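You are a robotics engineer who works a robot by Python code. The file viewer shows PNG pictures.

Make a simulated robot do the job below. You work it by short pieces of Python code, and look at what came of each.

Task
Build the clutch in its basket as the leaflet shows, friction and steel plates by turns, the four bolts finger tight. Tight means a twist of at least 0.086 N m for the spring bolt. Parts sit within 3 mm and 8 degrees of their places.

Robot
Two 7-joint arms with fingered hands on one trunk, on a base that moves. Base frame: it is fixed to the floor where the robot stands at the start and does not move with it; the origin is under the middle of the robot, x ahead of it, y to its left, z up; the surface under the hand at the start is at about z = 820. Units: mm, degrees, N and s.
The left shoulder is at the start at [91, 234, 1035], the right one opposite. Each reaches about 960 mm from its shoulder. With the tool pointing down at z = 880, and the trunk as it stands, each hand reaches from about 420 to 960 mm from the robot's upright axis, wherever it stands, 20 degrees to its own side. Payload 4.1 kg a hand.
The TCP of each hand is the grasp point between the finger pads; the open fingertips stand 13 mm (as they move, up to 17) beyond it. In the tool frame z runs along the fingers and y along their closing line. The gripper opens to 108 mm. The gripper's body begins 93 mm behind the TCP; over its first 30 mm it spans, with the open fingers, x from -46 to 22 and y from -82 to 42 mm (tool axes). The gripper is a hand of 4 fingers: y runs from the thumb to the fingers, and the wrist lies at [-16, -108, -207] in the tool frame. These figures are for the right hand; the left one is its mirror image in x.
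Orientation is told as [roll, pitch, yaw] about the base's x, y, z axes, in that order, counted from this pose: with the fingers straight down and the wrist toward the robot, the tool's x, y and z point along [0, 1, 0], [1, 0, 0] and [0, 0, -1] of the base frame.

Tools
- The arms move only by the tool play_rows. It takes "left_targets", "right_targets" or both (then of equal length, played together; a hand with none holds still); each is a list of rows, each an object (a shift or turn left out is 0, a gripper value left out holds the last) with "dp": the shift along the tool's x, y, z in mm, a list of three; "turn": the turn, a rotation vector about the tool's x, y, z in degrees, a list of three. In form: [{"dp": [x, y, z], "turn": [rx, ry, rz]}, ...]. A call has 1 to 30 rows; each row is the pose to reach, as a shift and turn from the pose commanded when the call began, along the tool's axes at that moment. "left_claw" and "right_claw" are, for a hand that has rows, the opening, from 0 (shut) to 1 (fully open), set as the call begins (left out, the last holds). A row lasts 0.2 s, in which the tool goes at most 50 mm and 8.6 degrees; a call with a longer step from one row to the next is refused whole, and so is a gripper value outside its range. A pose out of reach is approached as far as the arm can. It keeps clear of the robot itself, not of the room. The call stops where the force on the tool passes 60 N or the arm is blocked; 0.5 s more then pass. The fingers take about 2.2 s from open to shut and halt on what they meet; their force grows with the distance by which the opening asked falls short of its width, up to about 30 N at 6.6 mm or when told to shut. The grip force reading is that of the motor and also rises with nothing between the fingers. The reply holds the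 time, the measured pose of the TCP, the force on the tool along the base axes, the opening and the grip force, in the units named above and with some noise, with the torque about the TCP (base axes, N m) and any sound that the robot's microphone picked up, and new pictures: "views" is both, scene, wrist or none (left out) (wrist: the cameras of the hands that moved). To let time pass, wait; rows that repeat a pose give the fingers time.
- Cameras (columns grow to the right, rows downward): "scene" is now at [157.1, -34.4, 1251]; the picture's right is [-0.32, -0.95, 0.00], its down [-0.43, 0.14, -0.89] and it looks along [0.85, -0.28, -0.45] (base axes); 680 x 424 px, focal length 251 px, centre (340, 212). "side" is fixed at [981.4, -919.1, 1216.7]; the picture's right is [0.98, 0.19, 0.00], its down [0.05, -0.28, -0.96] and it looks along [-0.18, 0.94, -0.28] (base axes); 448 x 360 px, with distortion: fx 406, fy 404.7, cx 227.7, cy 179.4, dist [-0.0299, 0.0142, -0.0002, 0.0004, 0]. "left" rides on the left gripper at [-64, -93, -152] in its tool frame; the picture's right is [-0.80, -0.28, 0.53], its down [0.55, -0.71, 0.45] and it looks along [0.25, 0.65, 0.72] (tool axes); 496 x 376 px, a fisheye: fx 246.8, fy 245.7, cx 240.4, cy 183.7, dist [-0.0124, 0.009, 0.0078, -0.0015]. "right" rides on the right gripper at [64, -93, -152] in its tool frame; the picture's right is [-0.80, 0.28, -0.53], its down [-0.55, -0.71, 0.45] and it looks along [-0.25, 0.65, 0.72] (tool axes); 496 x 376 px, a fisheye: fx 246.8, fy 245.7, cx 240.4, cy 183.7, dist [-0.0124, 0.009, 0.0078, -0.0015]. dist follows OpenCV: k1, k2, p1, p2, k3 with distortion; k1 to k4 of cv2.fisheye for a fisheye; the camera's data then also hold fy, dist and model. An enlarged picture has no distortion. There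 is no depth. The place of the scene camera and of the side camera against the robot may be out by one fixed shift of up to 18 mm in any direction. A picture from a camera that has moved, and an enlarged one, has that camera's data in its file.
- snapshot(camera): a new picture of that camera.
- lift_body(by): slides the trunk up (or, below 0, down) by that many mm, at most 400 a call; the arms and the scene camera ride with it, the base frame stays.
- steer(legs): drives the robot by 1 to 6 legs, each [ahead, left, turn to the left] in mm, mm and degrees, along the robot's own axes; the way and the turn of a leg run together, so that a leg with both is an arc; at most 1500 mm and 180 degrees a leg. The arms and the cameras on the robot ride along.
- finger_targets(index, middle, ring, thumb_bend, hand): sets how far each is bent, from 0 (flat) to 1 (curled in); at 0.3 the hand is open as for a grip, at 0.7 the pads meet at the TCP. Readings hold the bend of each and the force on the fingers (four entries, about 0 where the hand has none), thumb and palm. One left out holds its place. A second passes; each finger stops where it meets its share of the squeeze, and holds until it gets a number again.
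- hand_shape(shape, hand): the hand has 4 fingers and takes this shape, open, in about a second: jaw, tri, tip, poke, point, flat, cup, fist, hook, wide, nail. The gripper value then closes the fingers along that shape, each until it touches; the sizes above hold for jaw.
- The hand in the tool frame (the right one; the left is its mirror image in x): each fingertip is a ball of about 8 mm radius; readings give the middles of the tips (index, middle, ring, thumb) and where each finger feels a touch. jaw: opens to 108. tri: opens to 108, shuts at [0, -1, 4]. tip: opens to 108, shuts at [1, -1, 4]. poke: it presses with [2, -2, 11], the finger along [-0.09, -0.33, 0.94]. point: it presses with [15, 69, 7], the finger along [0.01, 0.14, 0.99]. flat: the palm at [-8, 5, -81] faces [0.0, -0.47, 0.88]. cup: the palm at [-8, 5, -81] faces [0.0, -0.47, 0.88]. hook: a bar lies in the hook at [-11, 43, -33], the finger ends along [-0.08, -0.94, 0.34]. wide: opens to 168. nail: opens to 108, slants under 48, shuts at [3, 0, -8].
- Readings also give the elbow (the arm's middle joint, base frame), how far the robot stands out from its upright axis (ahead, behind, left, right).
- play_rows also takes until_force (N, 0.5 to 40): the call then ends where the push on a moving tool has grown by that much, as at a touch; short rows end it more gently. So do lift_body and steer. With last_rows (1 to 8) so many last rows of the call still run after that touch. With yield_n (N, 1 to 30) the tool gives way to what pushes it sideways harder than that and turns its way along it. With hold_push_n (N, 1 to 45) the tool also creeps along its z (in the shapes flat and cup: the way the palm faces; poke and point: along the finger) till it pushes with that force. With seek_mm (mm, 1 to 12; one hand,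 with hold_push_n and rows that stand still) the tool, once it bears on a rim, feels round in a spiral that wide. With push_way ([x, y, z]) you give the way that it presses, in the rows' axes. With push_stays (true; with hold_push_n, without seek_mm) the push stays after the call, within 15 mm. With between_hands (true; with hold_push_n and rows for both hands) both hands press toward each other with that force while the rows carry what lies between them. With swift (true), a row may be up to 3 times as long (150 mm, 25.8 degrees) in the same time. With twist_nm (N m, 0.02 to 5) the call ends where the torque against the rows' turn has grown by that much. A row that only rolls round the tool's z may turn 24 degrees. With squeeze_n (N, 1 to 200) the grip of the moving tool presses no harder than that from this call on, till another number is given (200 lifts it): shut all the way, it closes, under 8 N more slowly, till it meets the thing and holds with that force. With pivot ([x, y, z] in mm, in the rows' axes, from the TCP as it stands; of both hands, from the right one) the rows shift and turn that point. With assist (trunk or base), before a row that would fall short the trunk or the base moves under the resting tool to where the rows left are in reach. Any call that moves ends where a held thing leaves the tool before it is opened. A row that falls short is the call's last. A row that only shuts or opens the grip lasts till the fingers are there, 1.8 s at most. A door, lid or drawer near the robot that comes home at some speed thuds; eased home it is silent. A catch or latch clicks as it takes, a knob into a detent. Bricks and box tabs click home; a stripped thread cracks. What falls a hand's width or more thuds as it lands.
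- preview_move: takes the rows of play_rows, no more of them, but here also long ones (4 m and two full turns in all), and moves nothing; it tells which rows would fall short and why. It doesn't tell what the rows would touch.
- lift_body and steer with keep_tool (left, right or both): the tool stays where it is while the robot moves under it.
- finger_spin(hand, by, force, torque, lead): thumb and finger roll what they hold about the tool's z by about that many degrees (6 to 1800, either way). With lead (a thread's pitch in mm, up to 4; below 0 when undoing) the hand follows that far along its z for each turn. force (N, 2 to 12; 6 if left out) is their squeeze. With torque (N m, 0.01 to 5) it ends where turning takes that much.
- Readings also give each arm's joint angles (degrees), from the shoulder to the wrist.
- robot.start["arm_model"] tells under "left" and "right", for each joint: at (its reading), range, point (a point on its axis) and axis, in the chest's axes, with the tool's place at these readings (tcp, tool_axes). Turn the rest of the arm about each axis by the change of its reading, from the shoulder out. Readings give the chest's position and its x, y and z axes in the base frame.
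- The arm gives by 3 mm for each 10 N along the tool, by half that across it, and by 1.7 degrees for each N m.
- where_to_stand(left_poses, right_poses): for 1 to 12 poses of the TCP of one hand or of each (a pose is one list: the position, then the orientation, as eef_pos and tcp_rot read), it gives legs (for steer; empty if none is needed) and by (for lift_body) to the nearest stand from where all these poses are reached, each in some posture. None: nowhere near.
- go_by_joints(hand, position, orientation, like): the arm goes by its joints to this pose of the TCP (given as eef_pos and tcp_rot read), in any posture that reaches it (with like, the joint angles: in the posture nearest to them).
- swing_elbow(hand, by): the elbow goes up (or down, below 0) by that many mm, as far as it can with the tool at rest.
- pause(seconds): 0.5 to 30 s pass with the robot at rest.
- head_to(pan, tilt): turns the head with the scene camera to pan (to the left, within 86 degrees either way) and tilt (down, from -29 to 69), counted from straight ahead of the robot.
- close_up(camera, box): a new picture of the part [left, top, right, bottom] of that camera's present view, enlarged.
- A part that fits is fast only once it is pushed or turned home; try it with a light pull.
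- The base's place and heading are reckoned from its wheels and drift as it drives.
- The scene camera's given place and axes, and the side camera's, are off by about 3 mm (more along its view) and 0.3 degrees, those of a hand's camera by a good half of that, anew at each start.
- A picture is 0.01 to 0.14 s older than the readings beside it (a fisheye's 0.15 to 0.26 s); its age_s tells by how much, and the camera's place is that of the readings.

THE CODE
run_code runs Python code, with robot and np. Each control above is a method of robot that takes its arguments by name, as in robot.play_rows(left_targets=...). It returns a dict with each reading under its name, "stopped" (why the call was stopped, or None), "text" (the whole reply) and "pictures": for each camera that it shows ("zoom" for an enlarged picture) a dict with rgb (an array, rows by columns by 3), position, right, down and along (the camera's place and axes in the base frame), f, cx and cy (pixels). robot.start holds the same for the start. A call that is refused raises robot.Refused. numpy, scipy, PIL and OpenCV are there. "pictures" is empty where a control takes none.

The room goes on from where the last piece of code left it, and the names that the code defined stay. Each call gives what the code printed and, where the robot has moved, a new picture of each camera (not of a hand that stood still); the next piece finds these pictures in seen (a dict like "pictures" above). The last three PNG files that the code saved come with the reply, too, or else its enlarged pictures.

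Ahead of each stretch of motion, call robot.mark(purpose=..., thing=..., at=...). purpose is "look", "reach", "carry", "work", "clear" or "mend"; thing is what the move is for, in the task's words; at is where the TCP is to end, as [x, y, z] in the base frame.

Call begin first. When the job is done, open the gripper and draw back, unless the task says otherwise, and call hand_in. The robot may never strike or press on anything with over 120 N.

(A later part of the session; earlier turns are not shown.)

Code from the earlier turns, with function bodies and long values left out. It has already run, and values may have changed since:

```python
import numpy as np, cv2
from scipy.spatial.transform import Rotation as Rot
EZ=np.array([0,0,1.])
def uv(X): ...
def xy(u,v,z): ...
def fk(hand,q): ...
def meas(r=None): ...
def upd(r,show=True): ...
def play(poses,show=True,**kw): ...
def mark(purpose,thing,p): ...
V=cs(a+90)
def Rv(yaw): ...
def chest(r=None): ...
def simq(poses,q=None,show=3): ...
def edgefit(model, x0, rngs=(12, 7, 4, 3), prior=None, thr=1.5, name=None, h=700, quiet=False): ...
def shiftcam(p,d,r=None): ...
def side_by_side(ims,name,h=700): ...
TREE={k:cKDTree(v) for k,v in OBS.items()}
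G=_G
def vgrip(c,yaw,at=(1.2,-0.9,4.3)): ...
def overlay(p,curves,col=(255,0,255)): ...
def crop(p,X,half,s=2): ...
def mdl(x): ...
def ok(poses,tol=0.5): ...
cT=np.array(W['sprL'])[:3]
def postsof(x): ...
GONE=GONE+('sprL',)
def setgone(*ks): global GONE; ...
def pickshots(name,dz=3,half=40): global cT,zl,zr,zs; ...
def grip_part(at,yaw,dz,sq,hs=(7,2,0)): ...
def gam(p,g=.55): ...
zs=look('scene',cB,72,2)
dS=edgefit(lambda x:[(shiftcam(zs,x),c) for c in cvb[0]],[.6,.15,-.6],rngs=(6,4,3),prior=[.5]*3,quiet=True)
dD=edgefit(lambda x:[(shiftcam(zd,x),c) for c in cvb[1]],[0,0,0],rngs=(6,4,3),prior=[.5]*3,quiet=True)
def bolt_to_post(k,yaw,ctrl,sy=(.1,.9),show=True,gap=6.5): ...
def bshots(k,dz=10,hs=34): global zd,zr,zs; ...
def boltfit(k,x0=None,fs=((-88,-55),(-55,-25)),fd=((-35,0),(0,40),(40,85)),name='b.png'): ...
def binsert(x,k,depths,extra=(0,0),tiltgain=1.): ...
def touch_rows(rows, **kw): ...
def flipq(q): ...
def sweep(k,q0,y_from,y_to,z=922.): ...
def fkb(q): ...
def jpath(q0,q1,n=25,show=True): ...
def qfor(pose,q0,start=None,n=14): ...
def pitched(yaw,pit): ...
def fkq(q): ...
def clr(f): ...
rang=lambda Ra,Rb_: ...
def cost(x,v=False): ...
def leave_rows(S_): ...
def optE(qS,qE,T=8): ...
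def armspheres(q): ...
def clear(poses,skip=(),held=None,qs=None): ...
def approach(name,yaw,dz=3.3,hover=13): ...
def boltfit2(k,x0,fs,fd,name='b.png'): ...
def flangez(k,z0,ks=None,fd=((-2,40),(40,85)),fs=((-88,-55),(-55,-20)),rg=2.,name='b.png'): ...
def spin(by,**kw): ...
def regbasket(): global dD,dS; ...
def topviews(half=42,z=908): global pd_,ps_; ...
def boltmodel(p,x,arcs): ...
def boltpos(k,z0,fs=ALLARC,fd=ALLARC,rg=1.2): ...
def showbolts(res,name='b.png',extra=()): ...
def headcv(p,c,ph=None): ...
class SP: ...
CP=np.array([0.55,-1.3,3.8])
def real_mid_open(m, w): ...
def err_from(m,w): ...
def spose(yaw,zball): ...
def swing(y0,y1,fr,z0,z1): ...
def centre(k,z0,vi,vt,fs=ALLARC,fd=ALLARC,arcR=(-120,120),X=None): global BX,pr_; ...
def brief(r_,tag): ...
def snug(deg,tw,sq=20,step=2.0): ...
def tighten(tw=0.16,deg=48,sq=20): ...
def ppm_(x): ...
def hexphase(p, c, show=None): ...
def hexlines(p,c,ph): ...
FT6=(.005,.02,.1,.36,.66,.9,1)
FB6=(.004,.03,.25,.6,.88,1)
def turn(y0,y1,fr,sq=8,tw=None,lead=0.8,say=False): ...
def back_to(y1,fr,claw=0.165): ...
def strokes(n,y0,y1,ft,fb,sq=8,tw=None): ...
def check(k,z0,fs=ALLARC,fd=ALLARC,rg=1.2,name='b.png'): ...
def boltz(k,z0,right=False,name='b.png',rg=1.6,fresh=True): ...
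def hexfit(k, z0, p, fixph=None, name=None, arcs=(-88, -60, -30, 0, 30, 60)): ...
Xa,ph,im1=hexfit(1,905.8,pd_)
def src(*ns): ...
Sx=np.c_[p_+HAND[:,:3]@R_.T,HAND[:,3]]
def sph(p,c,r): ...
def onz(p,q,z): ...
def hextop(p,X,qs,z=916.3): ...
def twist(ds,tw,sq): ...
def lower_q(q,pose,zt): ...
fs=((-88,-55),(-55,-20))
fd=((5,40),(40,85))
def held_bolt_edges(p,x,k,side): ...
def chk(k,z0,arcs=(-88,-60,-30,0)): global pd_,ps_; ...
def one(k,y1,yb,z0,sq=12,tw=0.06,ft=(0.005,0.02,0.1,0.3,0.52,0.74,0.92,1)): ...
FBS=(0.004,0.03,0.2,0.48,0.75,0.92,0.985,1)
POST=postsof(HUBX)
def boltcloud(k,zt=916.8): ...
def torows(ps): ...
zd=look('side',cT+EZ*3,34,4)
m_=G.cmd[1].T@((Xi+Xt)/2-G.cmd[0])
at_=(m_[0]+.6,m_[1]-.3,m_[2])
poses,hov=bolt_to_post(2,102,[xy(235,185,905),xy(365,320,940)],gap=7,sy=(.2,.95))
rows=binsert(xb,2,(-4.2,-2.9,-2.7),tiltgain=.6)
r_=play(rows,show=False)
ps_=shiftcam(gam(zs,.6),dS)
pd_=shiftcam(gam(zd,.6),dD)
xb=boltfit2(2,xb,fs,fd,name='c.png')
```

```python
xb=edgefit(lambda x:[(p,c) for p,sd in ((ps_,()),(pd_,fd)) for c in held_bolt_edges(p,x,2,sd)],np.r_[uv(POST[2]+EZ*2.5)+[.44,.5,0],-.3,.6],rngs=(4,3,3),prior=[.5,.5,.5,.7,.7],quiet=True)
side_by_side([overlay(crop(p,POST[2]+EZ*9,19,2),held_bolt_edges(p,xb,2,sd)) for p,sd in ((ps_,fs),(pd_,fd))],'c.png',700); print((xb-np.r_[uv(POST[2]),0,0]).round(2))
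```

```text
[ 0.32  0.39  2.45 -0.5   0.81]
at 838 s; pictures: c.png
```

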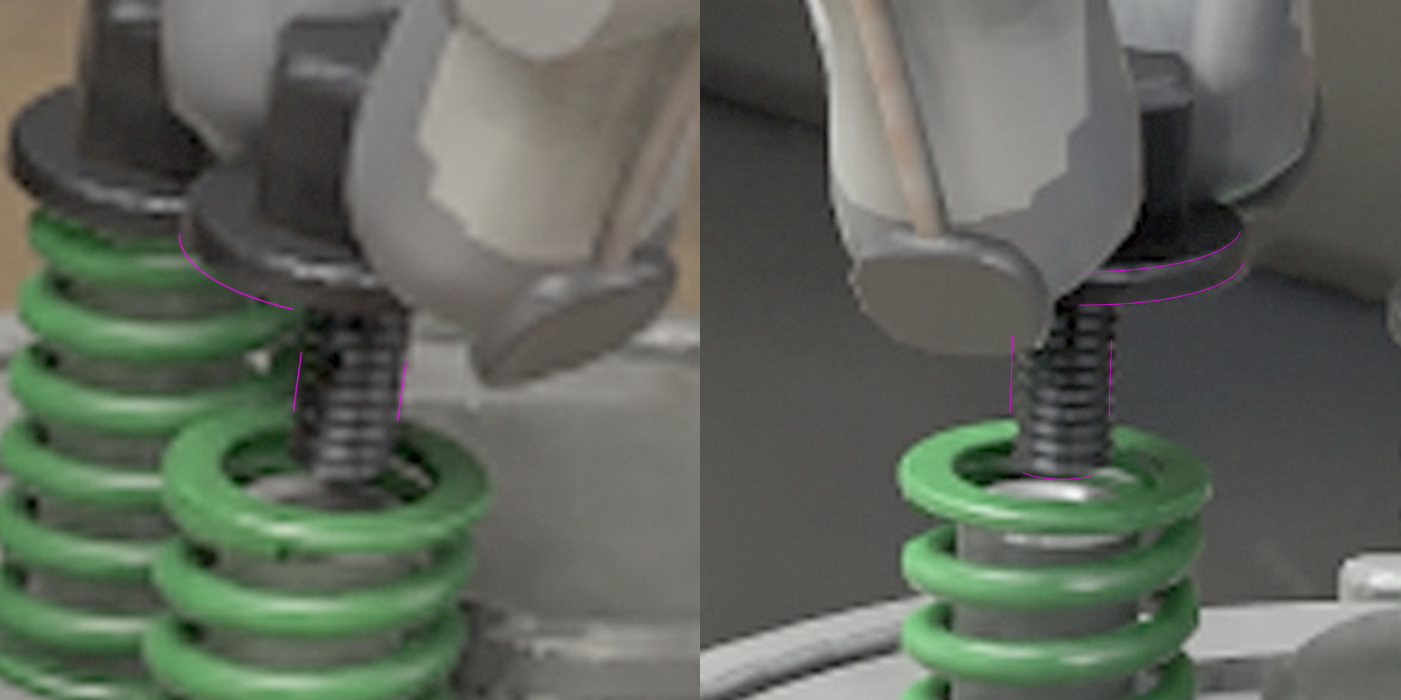

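```python
rows=binsert(xb,2,(-1.2,-.2,1.0,2.4,3.7,4.6,5.3,5.9,6.5),extra=(-.03,-.05),tiltgain=0.)
rows[0]=(rows[0][0]+EZ*.6,rows[0][1])
z0_=G.cmd[0][2]
r_=touch_rows(rows,until_force=2.5); brief(r_,'insert'); print('down',z0_-G.cmd[0][2])
regbasket(); bshots(2); ps_=shiftcam(gam(zs,.6),dS); pd_=shiftcam(gam(zd,.6),dD)
x0_,_=boltpos(2,910.8,fs,fd,rg=1.3); print(uv(POST[2]))
side_by_side([overlay(crop(p,xy(*x0_),19,2),boltmodel(p,x0_,f_)) for p,f_ in ((ps_,fs),(pd_,fd))],'c.png',600)
e_now=xy(*x0_)+EZ*7.5-G.cmd[1]@CP-G.cmd[0]; print('e',e_now.round(2),'tilt',np.degrees(Rot.from_matrix(G.cmd[1]@Rv(102).T).as_rotvec()).round(2), 'reading-cmd',(meas()[0]-G.cmd[0]).round(2))
```

```text
t 840.6 stop None | uv [363.01 464.06 924.1 ] rpy [  0.2   -1.6  101.79] F [-0.7, -0.2, 0.9] M [0.02, -0.02, 0.05] w 6.1 ff [10.7, 0.0, 0.1, 0.1, 10.1, 0.1]
   tips [[0.6, 9.2, 5.6], [-9.1, -3.4, -62.9], [-27.2, -4.9, -71.1], [-0.6, -12.7, 3.0]] q [83.2, 58.1, -67.5, 79.8, 73.4, -63.6, 36.5] elb [ 567.   56. 1068.] chest z 1006.0
   >> right_touch: [[1.3, 5.8, 5.8], -, -, [0.0, -7.6, 3.1]] | right joints allow a turn about the tool's z of: [100.0, -60.0]
insert t 840.6 yaw 102 F [-0.7, -0.2, 0.9] Mz 0.05 w 6.1 ff 10.7/10.1 elb z 1068 q6 -64  
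down 8.954262047078942
dS [ 0.84  0.21 -0.52] dD [0.09 0.01 0.07]
bolt 2 [365.36 459.01 911.72] radius 27.25 phase 46.26, over the spring top 5.92
[364.07 459.8  903.7 ]
e [ 1.49 -3.81  1.98] tilt [ 1.1 -0.1 -0. ] reading-cmd [1.6  0.76 3.03]
at 841 s; pictures: scene, right, side, a.png, c.png
```

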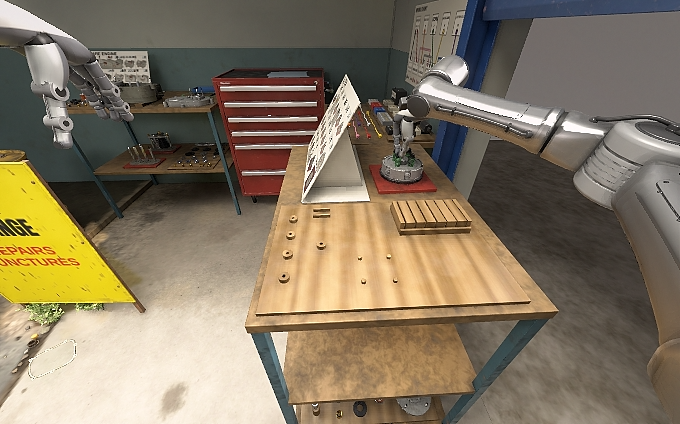

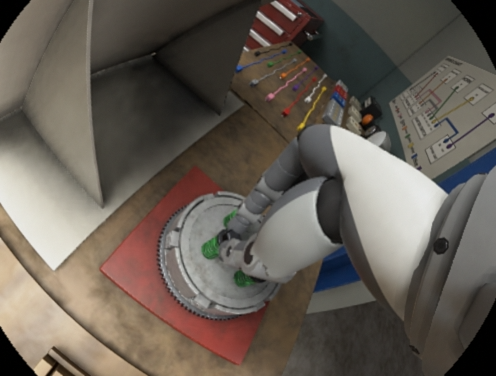

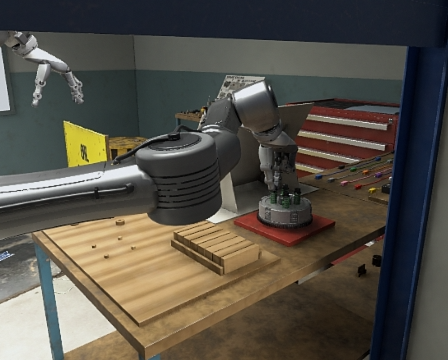

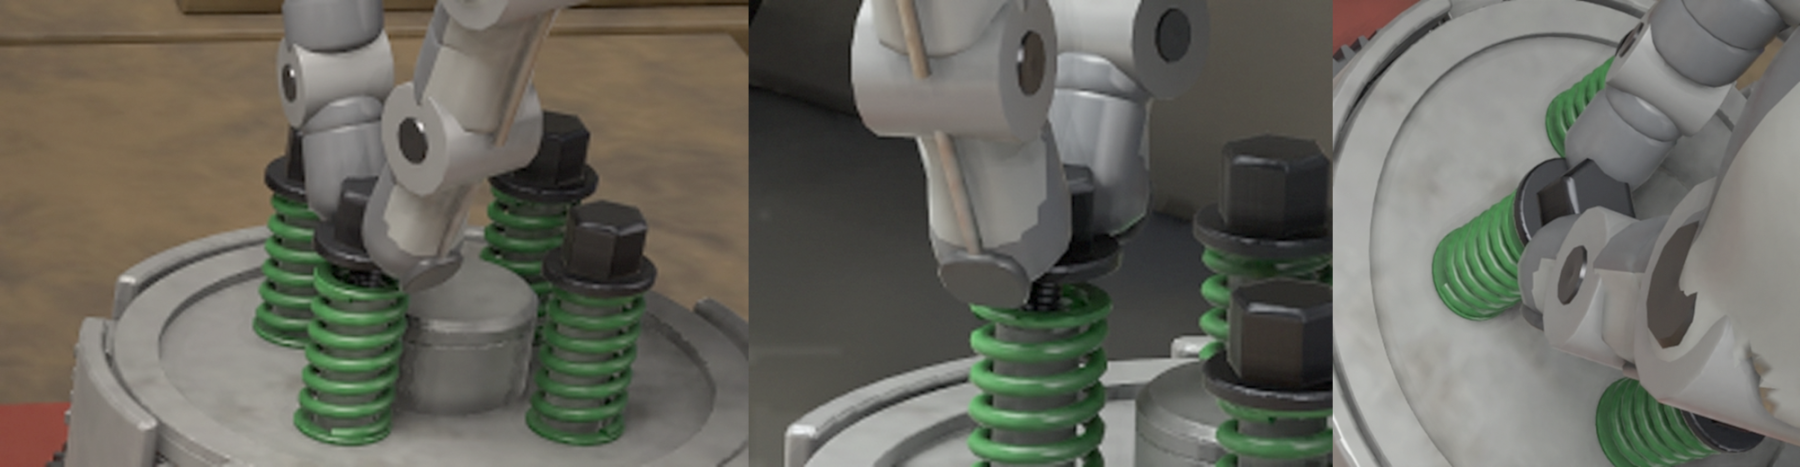

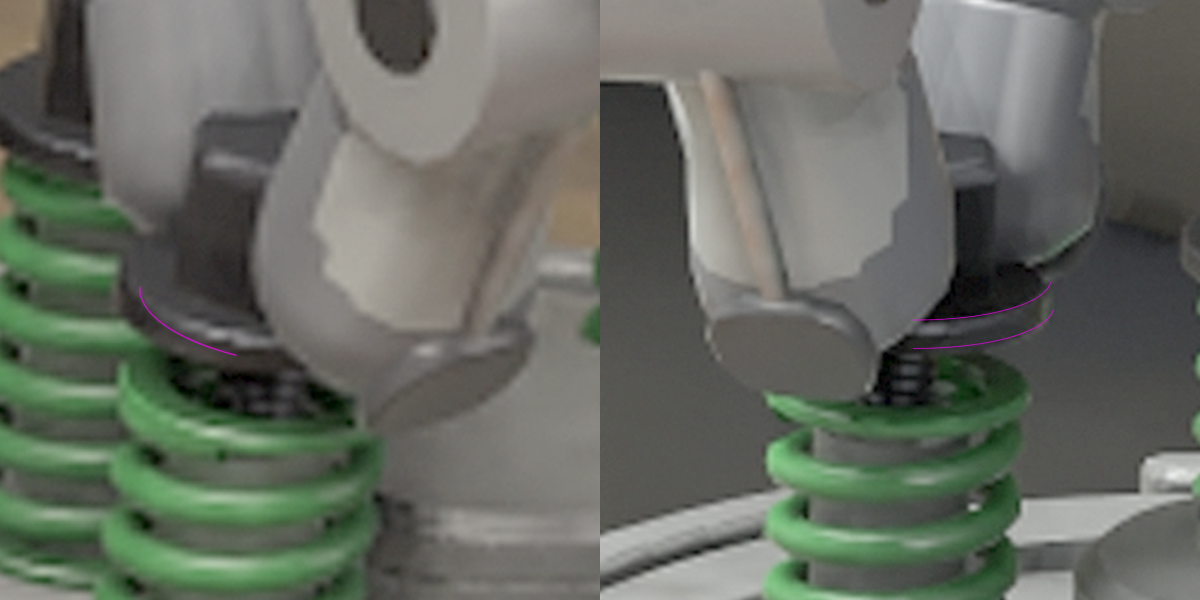

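```python
SP.axis=POST[2].copy(); SP.z=918.45; SP.turned=0; SP.y=102; SP.log=[]; SP.e={100:(0.8,-0.8,0.)}
def raise_q(q,pose,zt):
    c,Rc=chest(); q=simq([pose],q=np.array(q,float),show=0)[0][0]
    for i in range(400):
        e0=fk('right',q); J=np.zeros((6,7)); ez=np.zeros(7)
        for j in range(7):
            dq=np.zeros(7); dq[j]=.01; e1=fk('right',q+dq); J[:3,j]=(e1[0]-e0[0])/.01; J[3:,j]=Rot.from_matrix(e1[1]@e0[1].T).as_rotvec()/.01*300; ez[j]=((Rc@(e1[2][3]-e0[2][3]))[2])/.01
        n=np.linalg.svd(J)[2][-1]; n*=np.sign(n@ez)
        if (Rc@e0[2][3]+c)[2]>=zt: break
        q=simq([pose],q=q+n,show=0)[0][0]
    return q
for zt in (1068,1110,1140,1170,1200):
    q2=raise_q(G.r['right_joint angles'],spose(102,914),zt); out=[]
    for seq in ((115,125,135,145),(90,80,70,62)):
        ps=[spose(y,913.3) for y in seq]; o=simq(ps,q=q2,show=0)
        for y,p,x in zip(seq,ps,o):
            c=clear([p],qs=[x[0]],skip=('post2','basket','boss')+GONE); out.append((y,int(x[1][2]),{k[0][0]+k[1][:5]:int(v[0]) for k,v in c.items() if zt==1068 or k[0]=='arm'}))
    print(zt,out)
```

```text
1068 [(115, 1067, {'hpost0': 30, 'hpost1': 12, 'hpost3': 19}), (125, 1065, {'hpost0': 33, 'hpost1': 14, 'hpost3': 17}), (135, 1064, {'hpost1': 16, 'hpost3': 14}), (145, 1065, {'hpost1': 17, 'hpost3': 13}), (90, 1071, {'hpost0': 24, 'hpost1': 7, 'hpost3': 23}), (80, 1073, {'hleafl': 33, 'hpost0': 24, 'hpost1': 7, 'hpost3': 23}), (70, 1074, {'hleafl': 19, 'hpost0': 26, 'hpost1': 7, 'hpost3': 21}), (62, 1075, {'hleafl': 10, 'hpost0': 24, 'hpost1': 8, 'hpost3': 20, 'aleafl': 27})]
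1110 [(115, 1104, {}), (125, 1098, {}), (135, 1092, {}), (145, 1086, {}), (90, 1115, {}), (80, 1118, {}), (70, 1120, {}), (62, 1121, {'aleafl': 31})]
1140 [(115, 1130, {}), (125, 1121, {}), (135, 1110, {}), (145, 1100, {}), (90, 1148, {}), (80, 1152, {}), (70, 1155, {}), (62, 1157, {'aleafl': 34})]
1170 [(115, 1155, {}), (125, 1140, {}), (135, 1125, {}), (145, 1112, {}), (90, 1182, {'adoor': 33}), (80, 1188, {}), (70, 1192, {}), (62, 1193, {})]
1200 [(115, 1177, {'adoor': 33}), (125, 1158, {}), (135, 1139, {}), (145, 1123, {}), (90, 1219, {}), (80, 1228, {}), (70, 1232, {}), (62, 1232, {})]
at 841 s; pictures: none, as the robot has not moved
```

```python
SP.e={71:(0.5,-2.8,0.7),102:(0.93,-2.4,1.0)}
mark('work','spring bolt',spose(71,913.3)[0])
r_=turn(102,71,(0.05,0.25,0.58,0.86,1),sq=9,tw=0.08,lead=1.0,say=True); print((meas()[0]-G.cmd[0]).round(2))
e1=np.array(SP.e[71]); e2=np.array((0.8,-0.9,0.6))
SP.e={71:tuple(e1),80:tuple(e1*.5+e2*.5),100:tuple(e2),133:tuple(e2)}
r_=back_to(133,FBS,claw=0.185); brief(r_,'back'); print((meas()[0]-G.cmd[0]).round(2))
X,ph=chk(2,910.7,arcs=(-60,-30,0,30))
m_=centre(2,X[2],[('r',50,200),('s',20,130)],[('r',190,290),('s',100,200),('d',140,190),('d',-10,40)],X=np.r_[POST[2][:2],X[2]+.1],arcR=(-120,30))
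print('e',err_from(m_,G.r['right_grip_width']).round(2))
```

```text
turn t 842.1 yaw 71 F [-0.1, 0.5, 2.1] Mz 0.07 w 4.4 ff 9.7/9.1 elb z 1072 q6 -80  
[ 1.72 -1.14  1.84]
back t 844.2 yaw 133 F [0.1, 0.1, -0.7] Mz -0.05 w 23.1 ff 0.0/0.1 elb z 1065 q6 -66  
[0.9  0.48 1.44]
dS [ 0.77  0.19 -0.76] dD [0.08 0.05 0.14]
bolt 2 flats at 11.0 flange z 910.60 sideways 0.14
gsearch [ 0.96 -0.5   0.5  -2.  ] next [ 0.96 -1.75  1.    0.  ]
reg [-0.62 -1.61  1.01] in cam axes [-0.51  0.2  -1.93]
ball miss [np.float64(0.32), np.float64(0.33)] tool [-2.08 16.95  3.4 ]
ball miss [np.float64(0.55), np.float64(0.5), np.float64(1.11), np.float64(1.08)] tool [ -2.7  -19.6    3.71]
middle in commanded tool axes [-2.39 -1.32  3.56]
grip point on the bolt minus shut pinch (tool axes) [ 1.2  -0.26 -0.19]
e [ 1.97 -0.52  0.24]
at 844 s; pictures: scene, right, side, c.png, a.png, b.png
```

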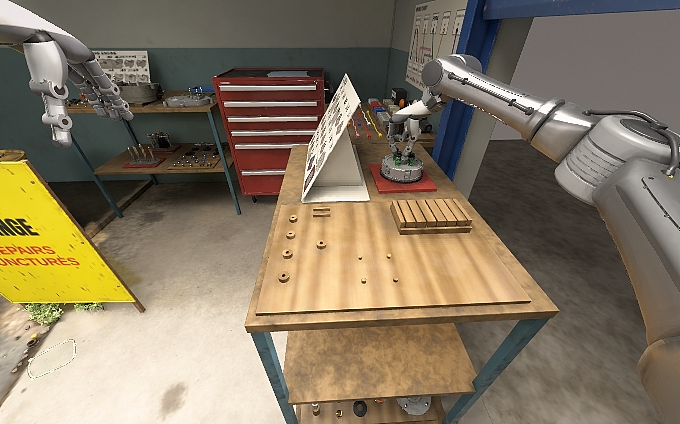

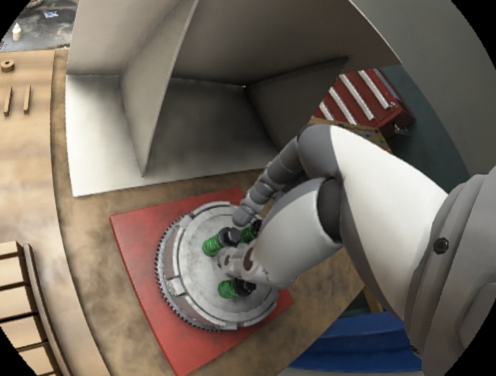

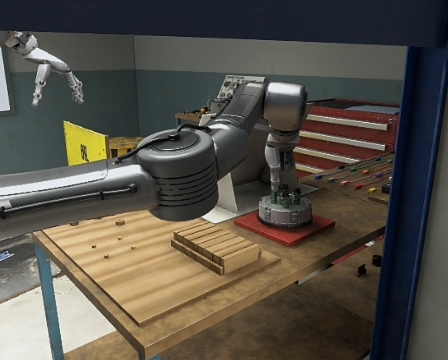

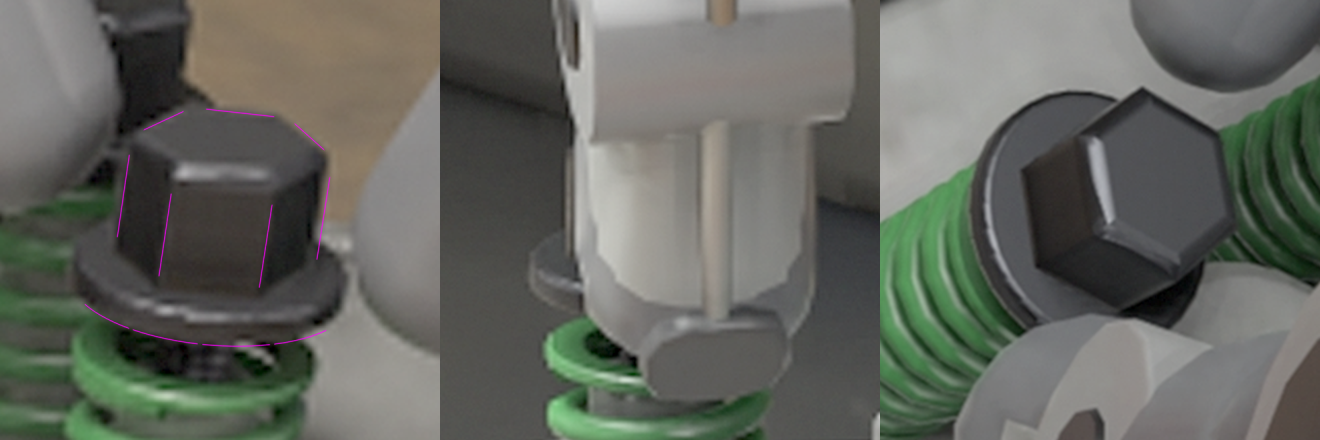

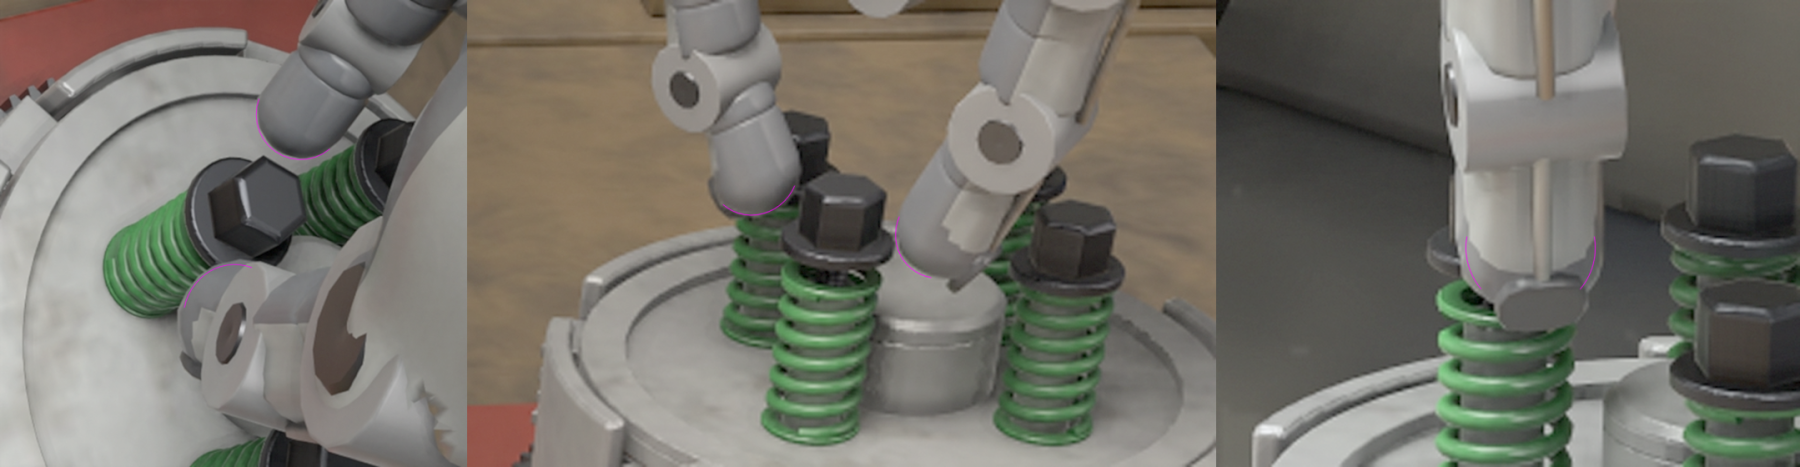

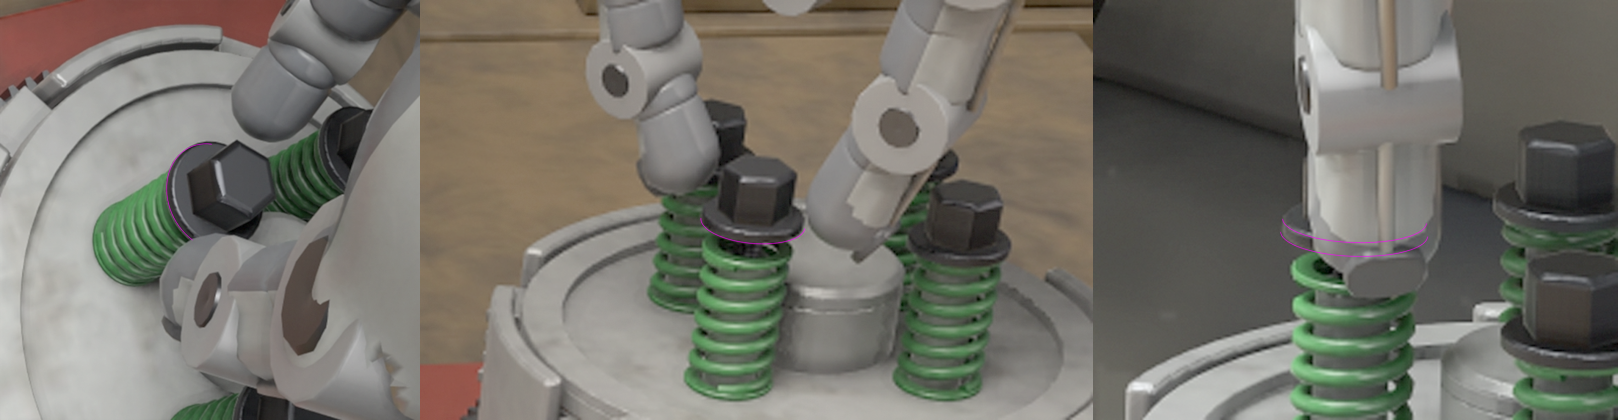

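```python
turn.__defaults__=(8,None,1.0,False)
SP.z=918.3; SP.e={71:(1.2,-1.3,0.3),133:(1.8,-0.6,0.2)}
r_=strokes(12,133,71,FT6,FB6,sq=8,tw=0.07)
X,ph=chk(2,SP.z-7.7,arcs=(-60,-30,0,30)); print('expected',SP.z-7.7,(meas()[0]-G.cmd[0]).round(2))
m_=centre(2,X[2],[('r',50,200),('s',20,130)],[('r',190,290),('s',100,200),('d',140,190),('d',-10,40)],X=np.r_[POST[2][:2],X[2]+.1],arcR=(-120,30))
print('e',err_from(m_,G.r['right_grip_width']).round(2))
```

```text
strokes 12 t 887.5 turned 775 
 mean F [-1.8 -0.1  0.3] Mz [ 0.01  0.01  0.02 -0.01  0.    0.07  0.03  0.02  0.01  0.05  0.01 -0.02] 
 w [ 9.9 11.6  7.6  7.3  3.8  8.2  9.7  9.2  9.   9.3  8.8  8.8] touch mid [ 1.  -0.4  4.1] elbow z 1122.5 chest z 1004.4 reading-cmd [ 1.4 -1.   1. ] [ 1.4 -0.3  1.3]
dS [ 0.85  0.4  -0.7 ] dD [0.07 0.04 0.14]
bolt 2 flats at 17.0 flange z 908.93 sideways 0.21
expected 908.5333333333333 [ 0.4  -0.12  0.67]
gsearch [ 0.9  -3.5   0.25 -2.  ] next [ 0.88 -2.5  -0.25 -2.  ]
reg [-3.03 -2.63 -0.53] in cam axes [-3.54  0.03 -1.97]
ball miss [np.float64(0.06), np.float64(0.06)] tool [ 0.   14.99  3.89]
ball miss [np.float64(0.83), np.float64(0.1), np.float64(1.73), np.float64(1.95)] tool [ -0.94 -19.51   4.02]
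middle in commanded tool axes [-0.47 -2.26  3.95]
grip point on the bolt minus shut pinch (tool axes) [-1.56  0.88 -0.65]
e [ 0.34 -1.64 -0.15]
at 887 s; pictures: scene, right, side, c.png, a.png, b.png
```

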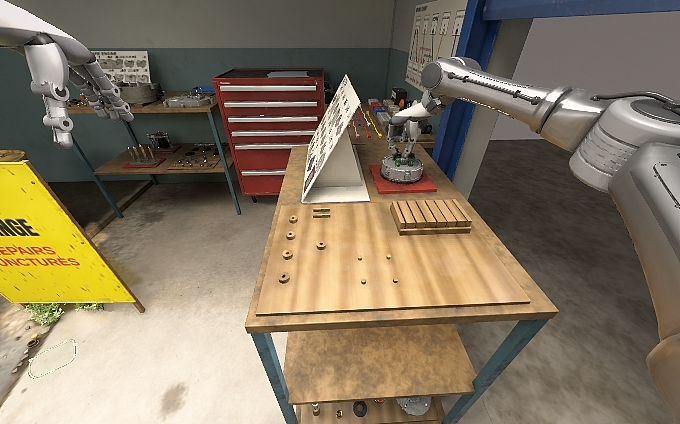

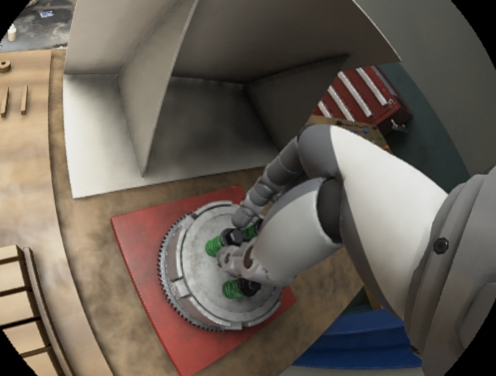

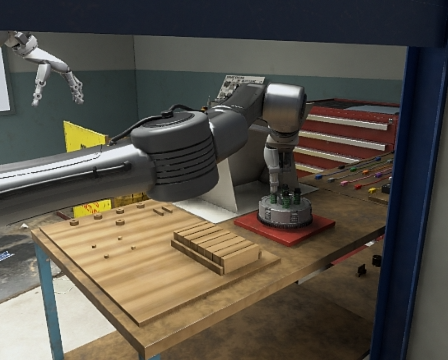

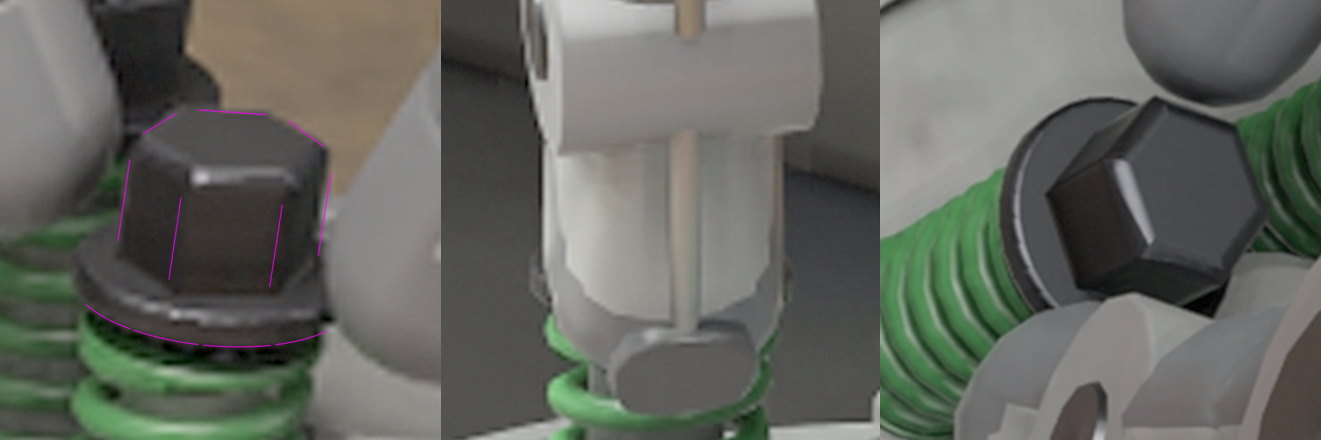

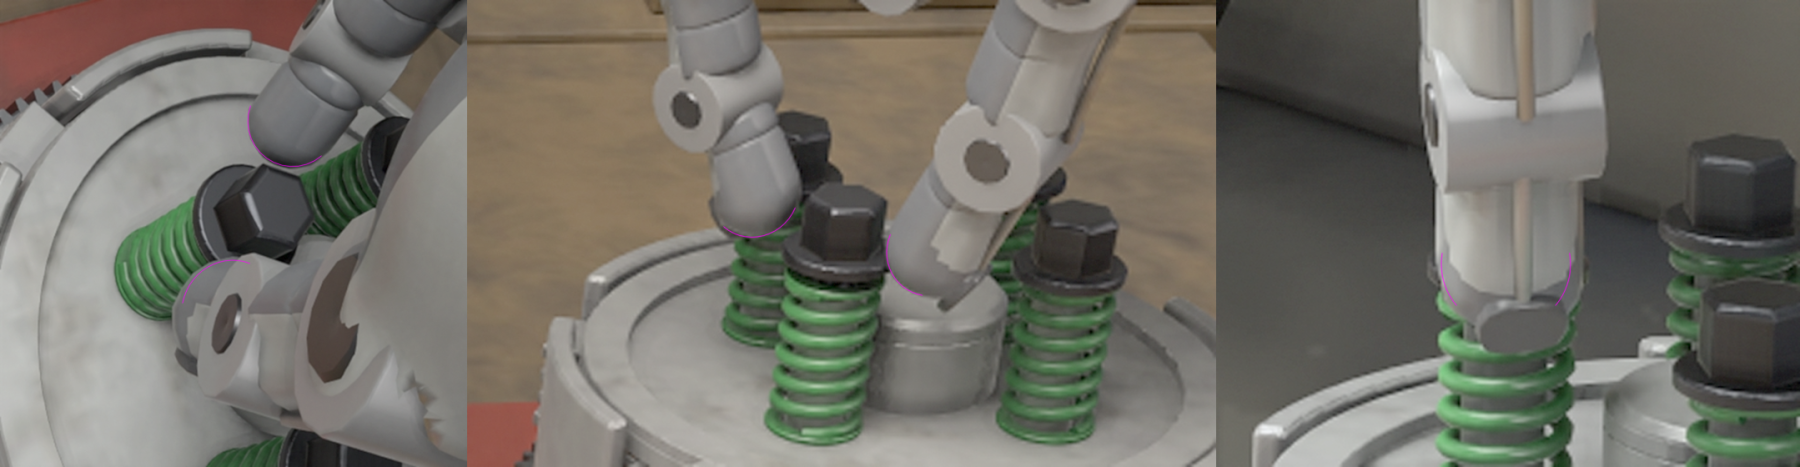

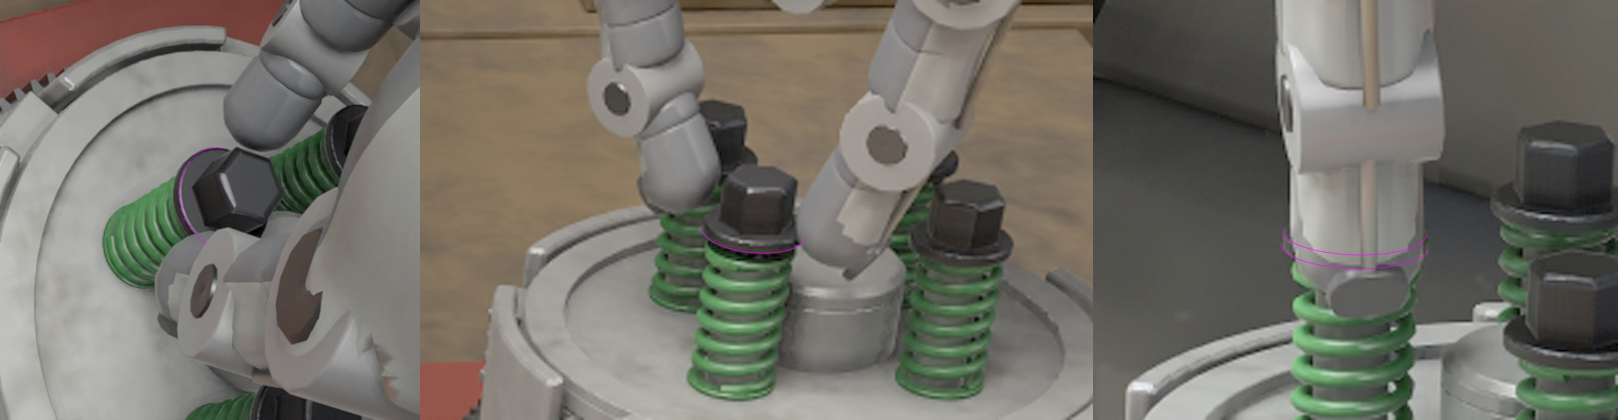

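```python
turn.__defaults__=(8,None,0.85,False)
SP.z=916.6; SP.e={71:(1.8,-1.3,0.3),133:(1.15,-1.0,0.)}
r_=strokes(15,133,71,FT6,FB6,sq=8,tw=0.07)
X,ph=chk(2,SP.z-7.7,arcs=(-60,-30,0,30)); print('expected',SP.z-7.7,(meas()[0]-G.cmd[0]).round(2)); hexfit(3,905.7,ps_)
m_=centre(2,X[2],[('r',50,200),('s',20,130)],[('r',190,290),('s',100,200),('d',140,190),('d',-10,40)],X=np.r_[POST[2][:2],X[2]+.1],arcR=(-120,30))
print('e',err_from(m_,G.r['right_grip_width']).round(2))
```

```text
strokes 15 t 941.9 turned 1705 
 mean F [ 0.2 -0.6  0.1] Mz [ 0.04  0.04  0.01 -0.03 -0.01  0.   -0.02  0.04  0.02  0.03  0.01  0.03  0.01  0.04 -0.01] 
 w [ 9.2  8.   8.6  7.2  7.9  9.8 10.1  9.3  5.   8.3  9.   9.3 10.3  9.9  5.9] touch mid [ 1.1 -0.4  3.8] elbow z 1203.0 chest z 1003.1 reading-cmd [ 2.2 -0.8  1. ] [ 2.2 -0.3  0.6]
dS [ 0.92  0.32 -0.71] dD [0.09 0.02 0.11]
bolt 2 flats at 16.0 flange z 906.30 sideways 0.70
expected 906.7041666666672 [1.35 0.28 1.1 ]
bolt 3 flats at 58.0 flange z 906.00 sideways -0.14
gsearch [0.97 0.   0.75 2.  ] next [ 0.97  0.5  -0.25 -2.  ]
reg [ 0.58  1.1  -1.68] in cam axes [-0.07  0.41  2.05]
ball miss [np.float64(0.41), np.float64(0.41)] tool [-2.7  17.73  4.26]
ball miss [np.float64(0.7), np.float64(1.94), np.float64(1.94), np.float64(1.14)] tool [ -2.32 -18.08   3.53]
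middle in commanded tool axes [-2.51 -0.17  3.9 ]
grip point on the bolt minus shut pinch (tool axes) [ 1.04 -1.54  0.4 ]
e [ 2.03  0.64 -0.1 ]
at 942 s; pictures: scene, right, side, c.png, a.png, b.png
```

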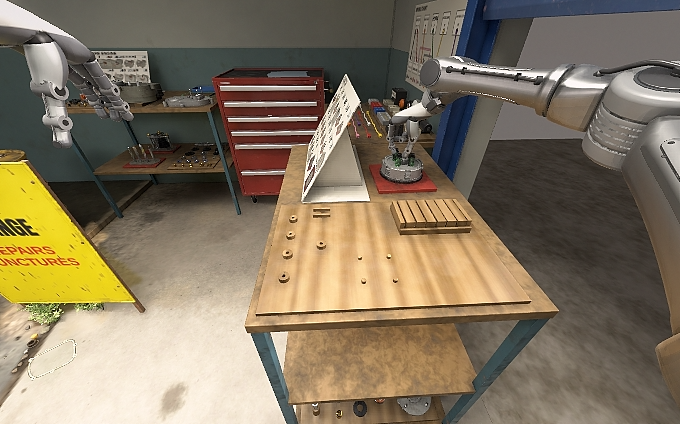

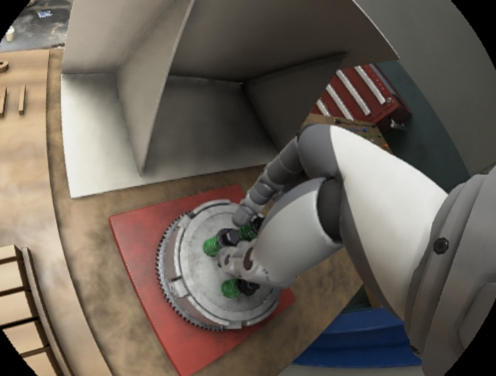

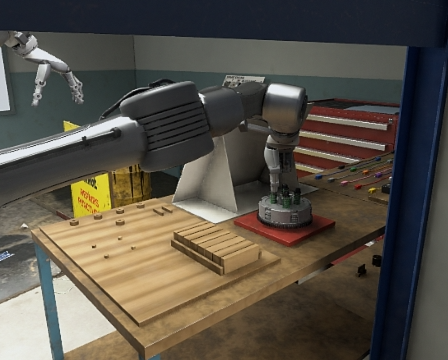

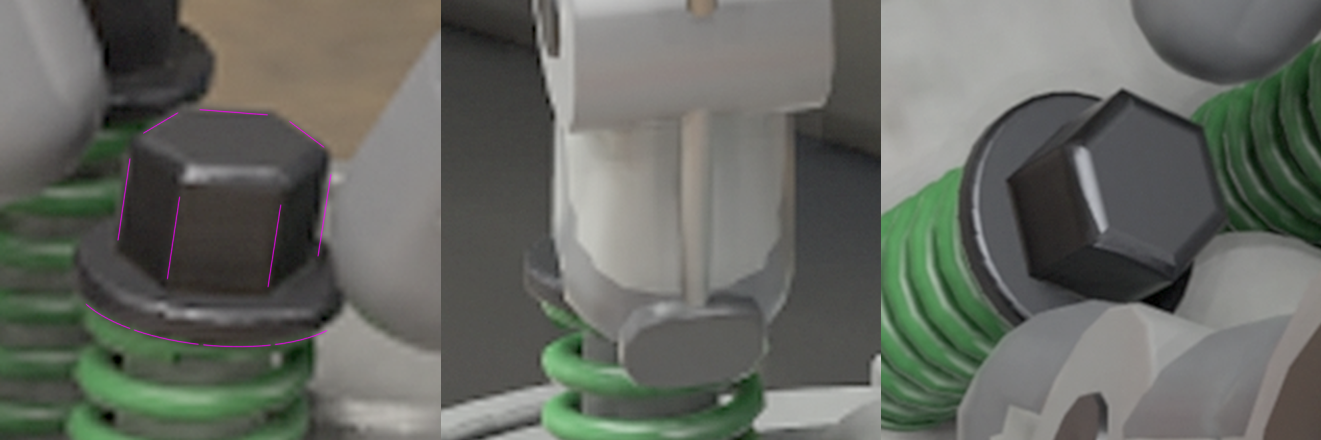

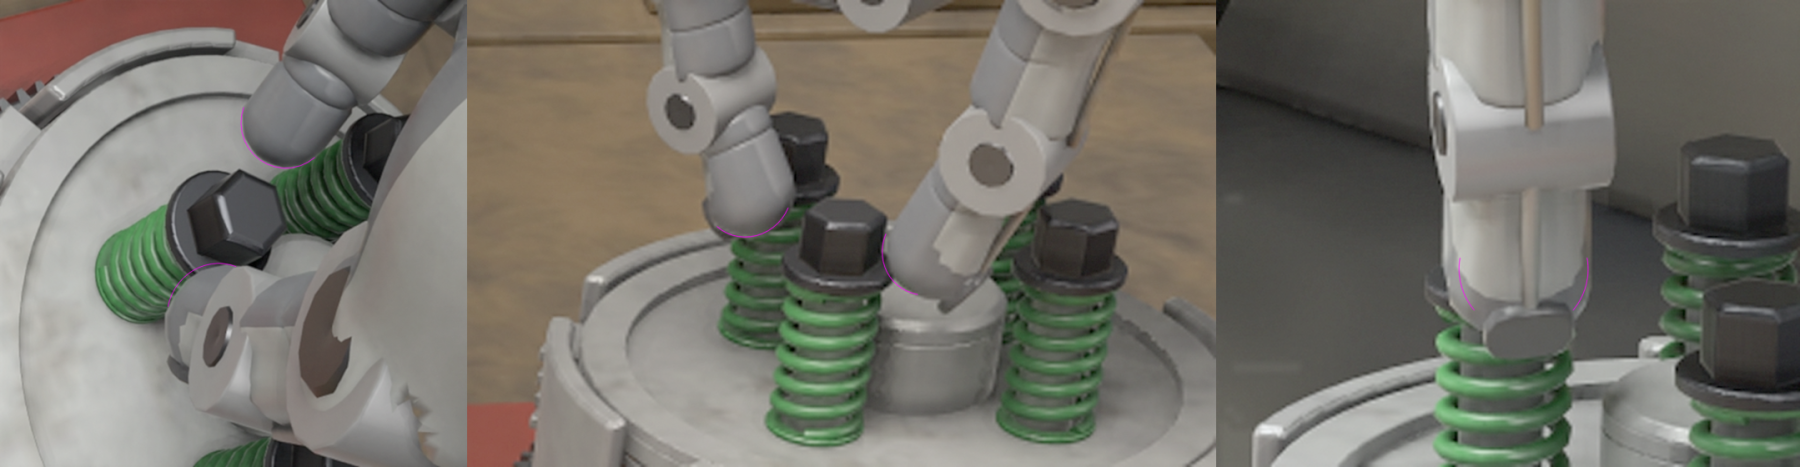

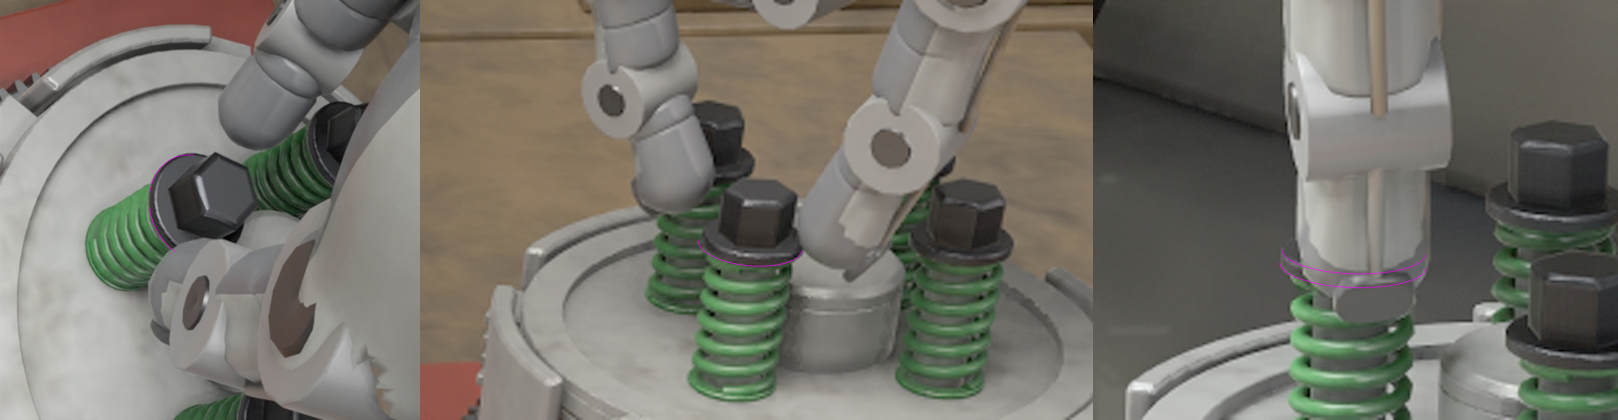

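```python
x3,_=boltpos(3,905.8,fd=((-88,-50),(-50,0)),rg=1.8); Xa,_,_=hexfit(1,905.8,pd_,arcs=(-88,-60,-30)); print(uv(Xa),uv(POST[1]),uv(POST[3]),uv(X),uv(POST[2]))
Sx=armspheres(np.array(G.r['right_joint angles'])); ps=swing(137,68,np.linspace(0,1,8),913.5,913.5); o=simq(ps,show=0)
print([(int(x[1][2]),int((TREE['door'].query(armspheres(x[0])[:,:3])[0]-Sx[:,3]).min())) for x in o])
```

```text
bolt 3 [403.86 459.28 905.66] radius 27.64 phase 45.34, over the spring top -0.14
Traceback (most recent call last):
  File "code348", line 1, in <module>
    x3,_=boltpos(3,905.8,fd=((-88,-50),(-50,0)),rg=1.8); Xa,_,_=hexfit(1,905.8,pd_,arcs=(-88,-60,-30)); print(uv(Xa),uv(POST[1]),uv(POST[3]),uv(X),uv(POST[2]))
                                                                ~~~~~~^^^^^^^^^^^^^^^^^^^^^^^^^^^^^^^^
  File "code268", line 13, in hexfit
    qq=np.round(q+dl*Jl+dz_*Jz).astype(int); gn=np.linalg.norm(gx[qq[:,1],qq[:,0]]*t[:,1:]-gy[qq[:,1],qq[:,0]]*t[:,:1],axis=1); best.append((np.minimum(gn,6).mean(),ph,dl,dz_))
                                                               ~~^^^^^^^^^^^^^^^^^
IndexError: index 1120 is out of bounds for axis 1 with size 1120
at 942 s; pictures: none, as the robot has not moved
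```

```python
topviews(40,910)
x3,_=boltpos(3,905.8,rg=1.8); Xa,_,_=hexfit(1,905.8,pd_); print(uv(Xa),uv(POST[1]),uv(POST[3]),uv(X),uv(POST[2]))
Sx=armspheres(np.array(G.r['right_joint angles'])); ps=swing(137,68,np.linspace(0,1,8),913.5,913.5); o=simq(ps,show=0)
print([(int(x[1][2]),int((TREE['door'].query(armspheres(x[0])[:,:3])[0]-Sx[:,3]).min())) for x in o])
```

```text
bolt 3 [403.78 459.11 905.68] radius 27.69 phase 44.99, over the spring top -0.12
bolt 1 flats at 52.0 flange z 905.60 sideways -1.05
[364.66 498.69 905.6 ] [365.45 499.38 903.7 ] [403.65 458.42 903.7 ] [364.74 459.6  906.3 ] [364.07 459.8  903.7 ]
[(1120, 67), (1135, 50), (1151, 36), (1166, 29), (1179, 28), (1188, 33), (1194, 44), (1197, 58)]
at 942 s; pictures: 2018_zoom.png, 2020_zoom.png
```

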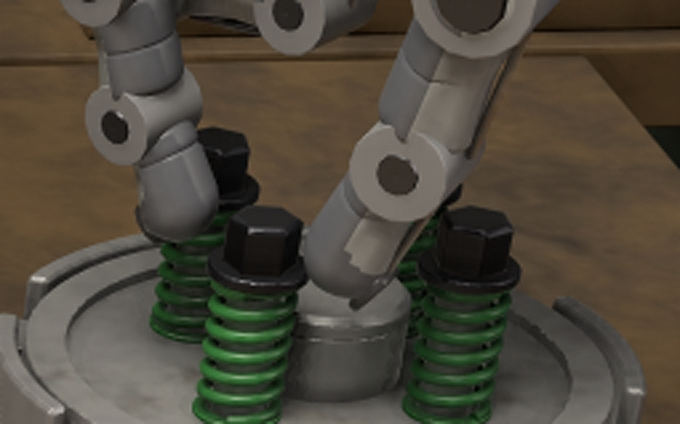

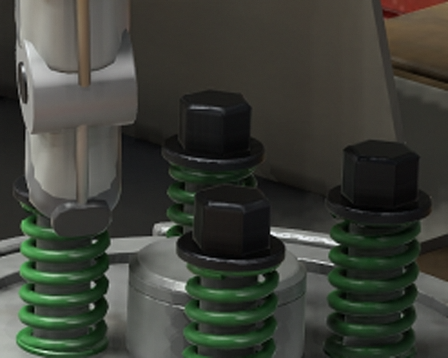

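```python
HUBX=[384.4,478.75,903.7,44.6]; POST=postsof(HUBX); SP.axis=POST[2].copy()
X,ph,_=hexfit(2,906.4,ps_,arcs=(-60,-30,0,30))
mark('work','spring bolt',spose(90,913.3)[0])
r_=robot.swing_elbow(hand='right',by=-55); upd(r_,False); brief(r_,'elbow'); print((meas()[0]-G.cmd[0]).round(2))
X,ph=chk(2,X[2],arcs=(-60,-30,0,30))
m_=centre(2,X[2],[('r',50,200),('s',20,130)],[('r',190,290),('s',100,200),('d',140,190),('d',-10,40)],X=np.r_[POST[2][:2],X[2]+.1],arcR=(-120,30))
print('e',err_from(m_,G.r['right_grip_width']).round(2))
```

```text
bolt 2 flats at 15.0 flange z 906.60 sideways 0.21
elbow t 943.1 yaw 133 F [-0.4, 1.1, 0.1] Mz 0.02 w 21.6 ff 0.0/0.1 elb z 1072 q6 -64  
[1.75 0.18 0.8 ]
dS [ 0.89  0.32 -0.62] dD [0.09 0.02 0.1 ]
bolt 2 flats at 16.0 flange z 906.60 sideways 0.07
gsearch [ 0.94 -1.    0.    0.  ] next [ 0.91 -2.    0.5   0.  ]
reg [-0.98 -0.29 -0.54] in cam axes [-1.15 -0.18  0.01]
ball miss [np.float64(0.26), np.float64(0.26)] tool [-1.6  16.12  3.74]
ball miss [np.float64(0.39), np.float64(2.51), np.float64(1.55), np.float64(1.26)] tool [ -2.27 -18.34   3.7 ]
middle in commanded tool axes [-1.94 -1.11  3.72]
grip point on the bolt minus shut pinch (tool axes) [ 0.68 -1.39  0.28]
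e [ 1.56 -0.35  0.08]
at 943 s; pictures: scene, side, c.png, a.png, b.png
```

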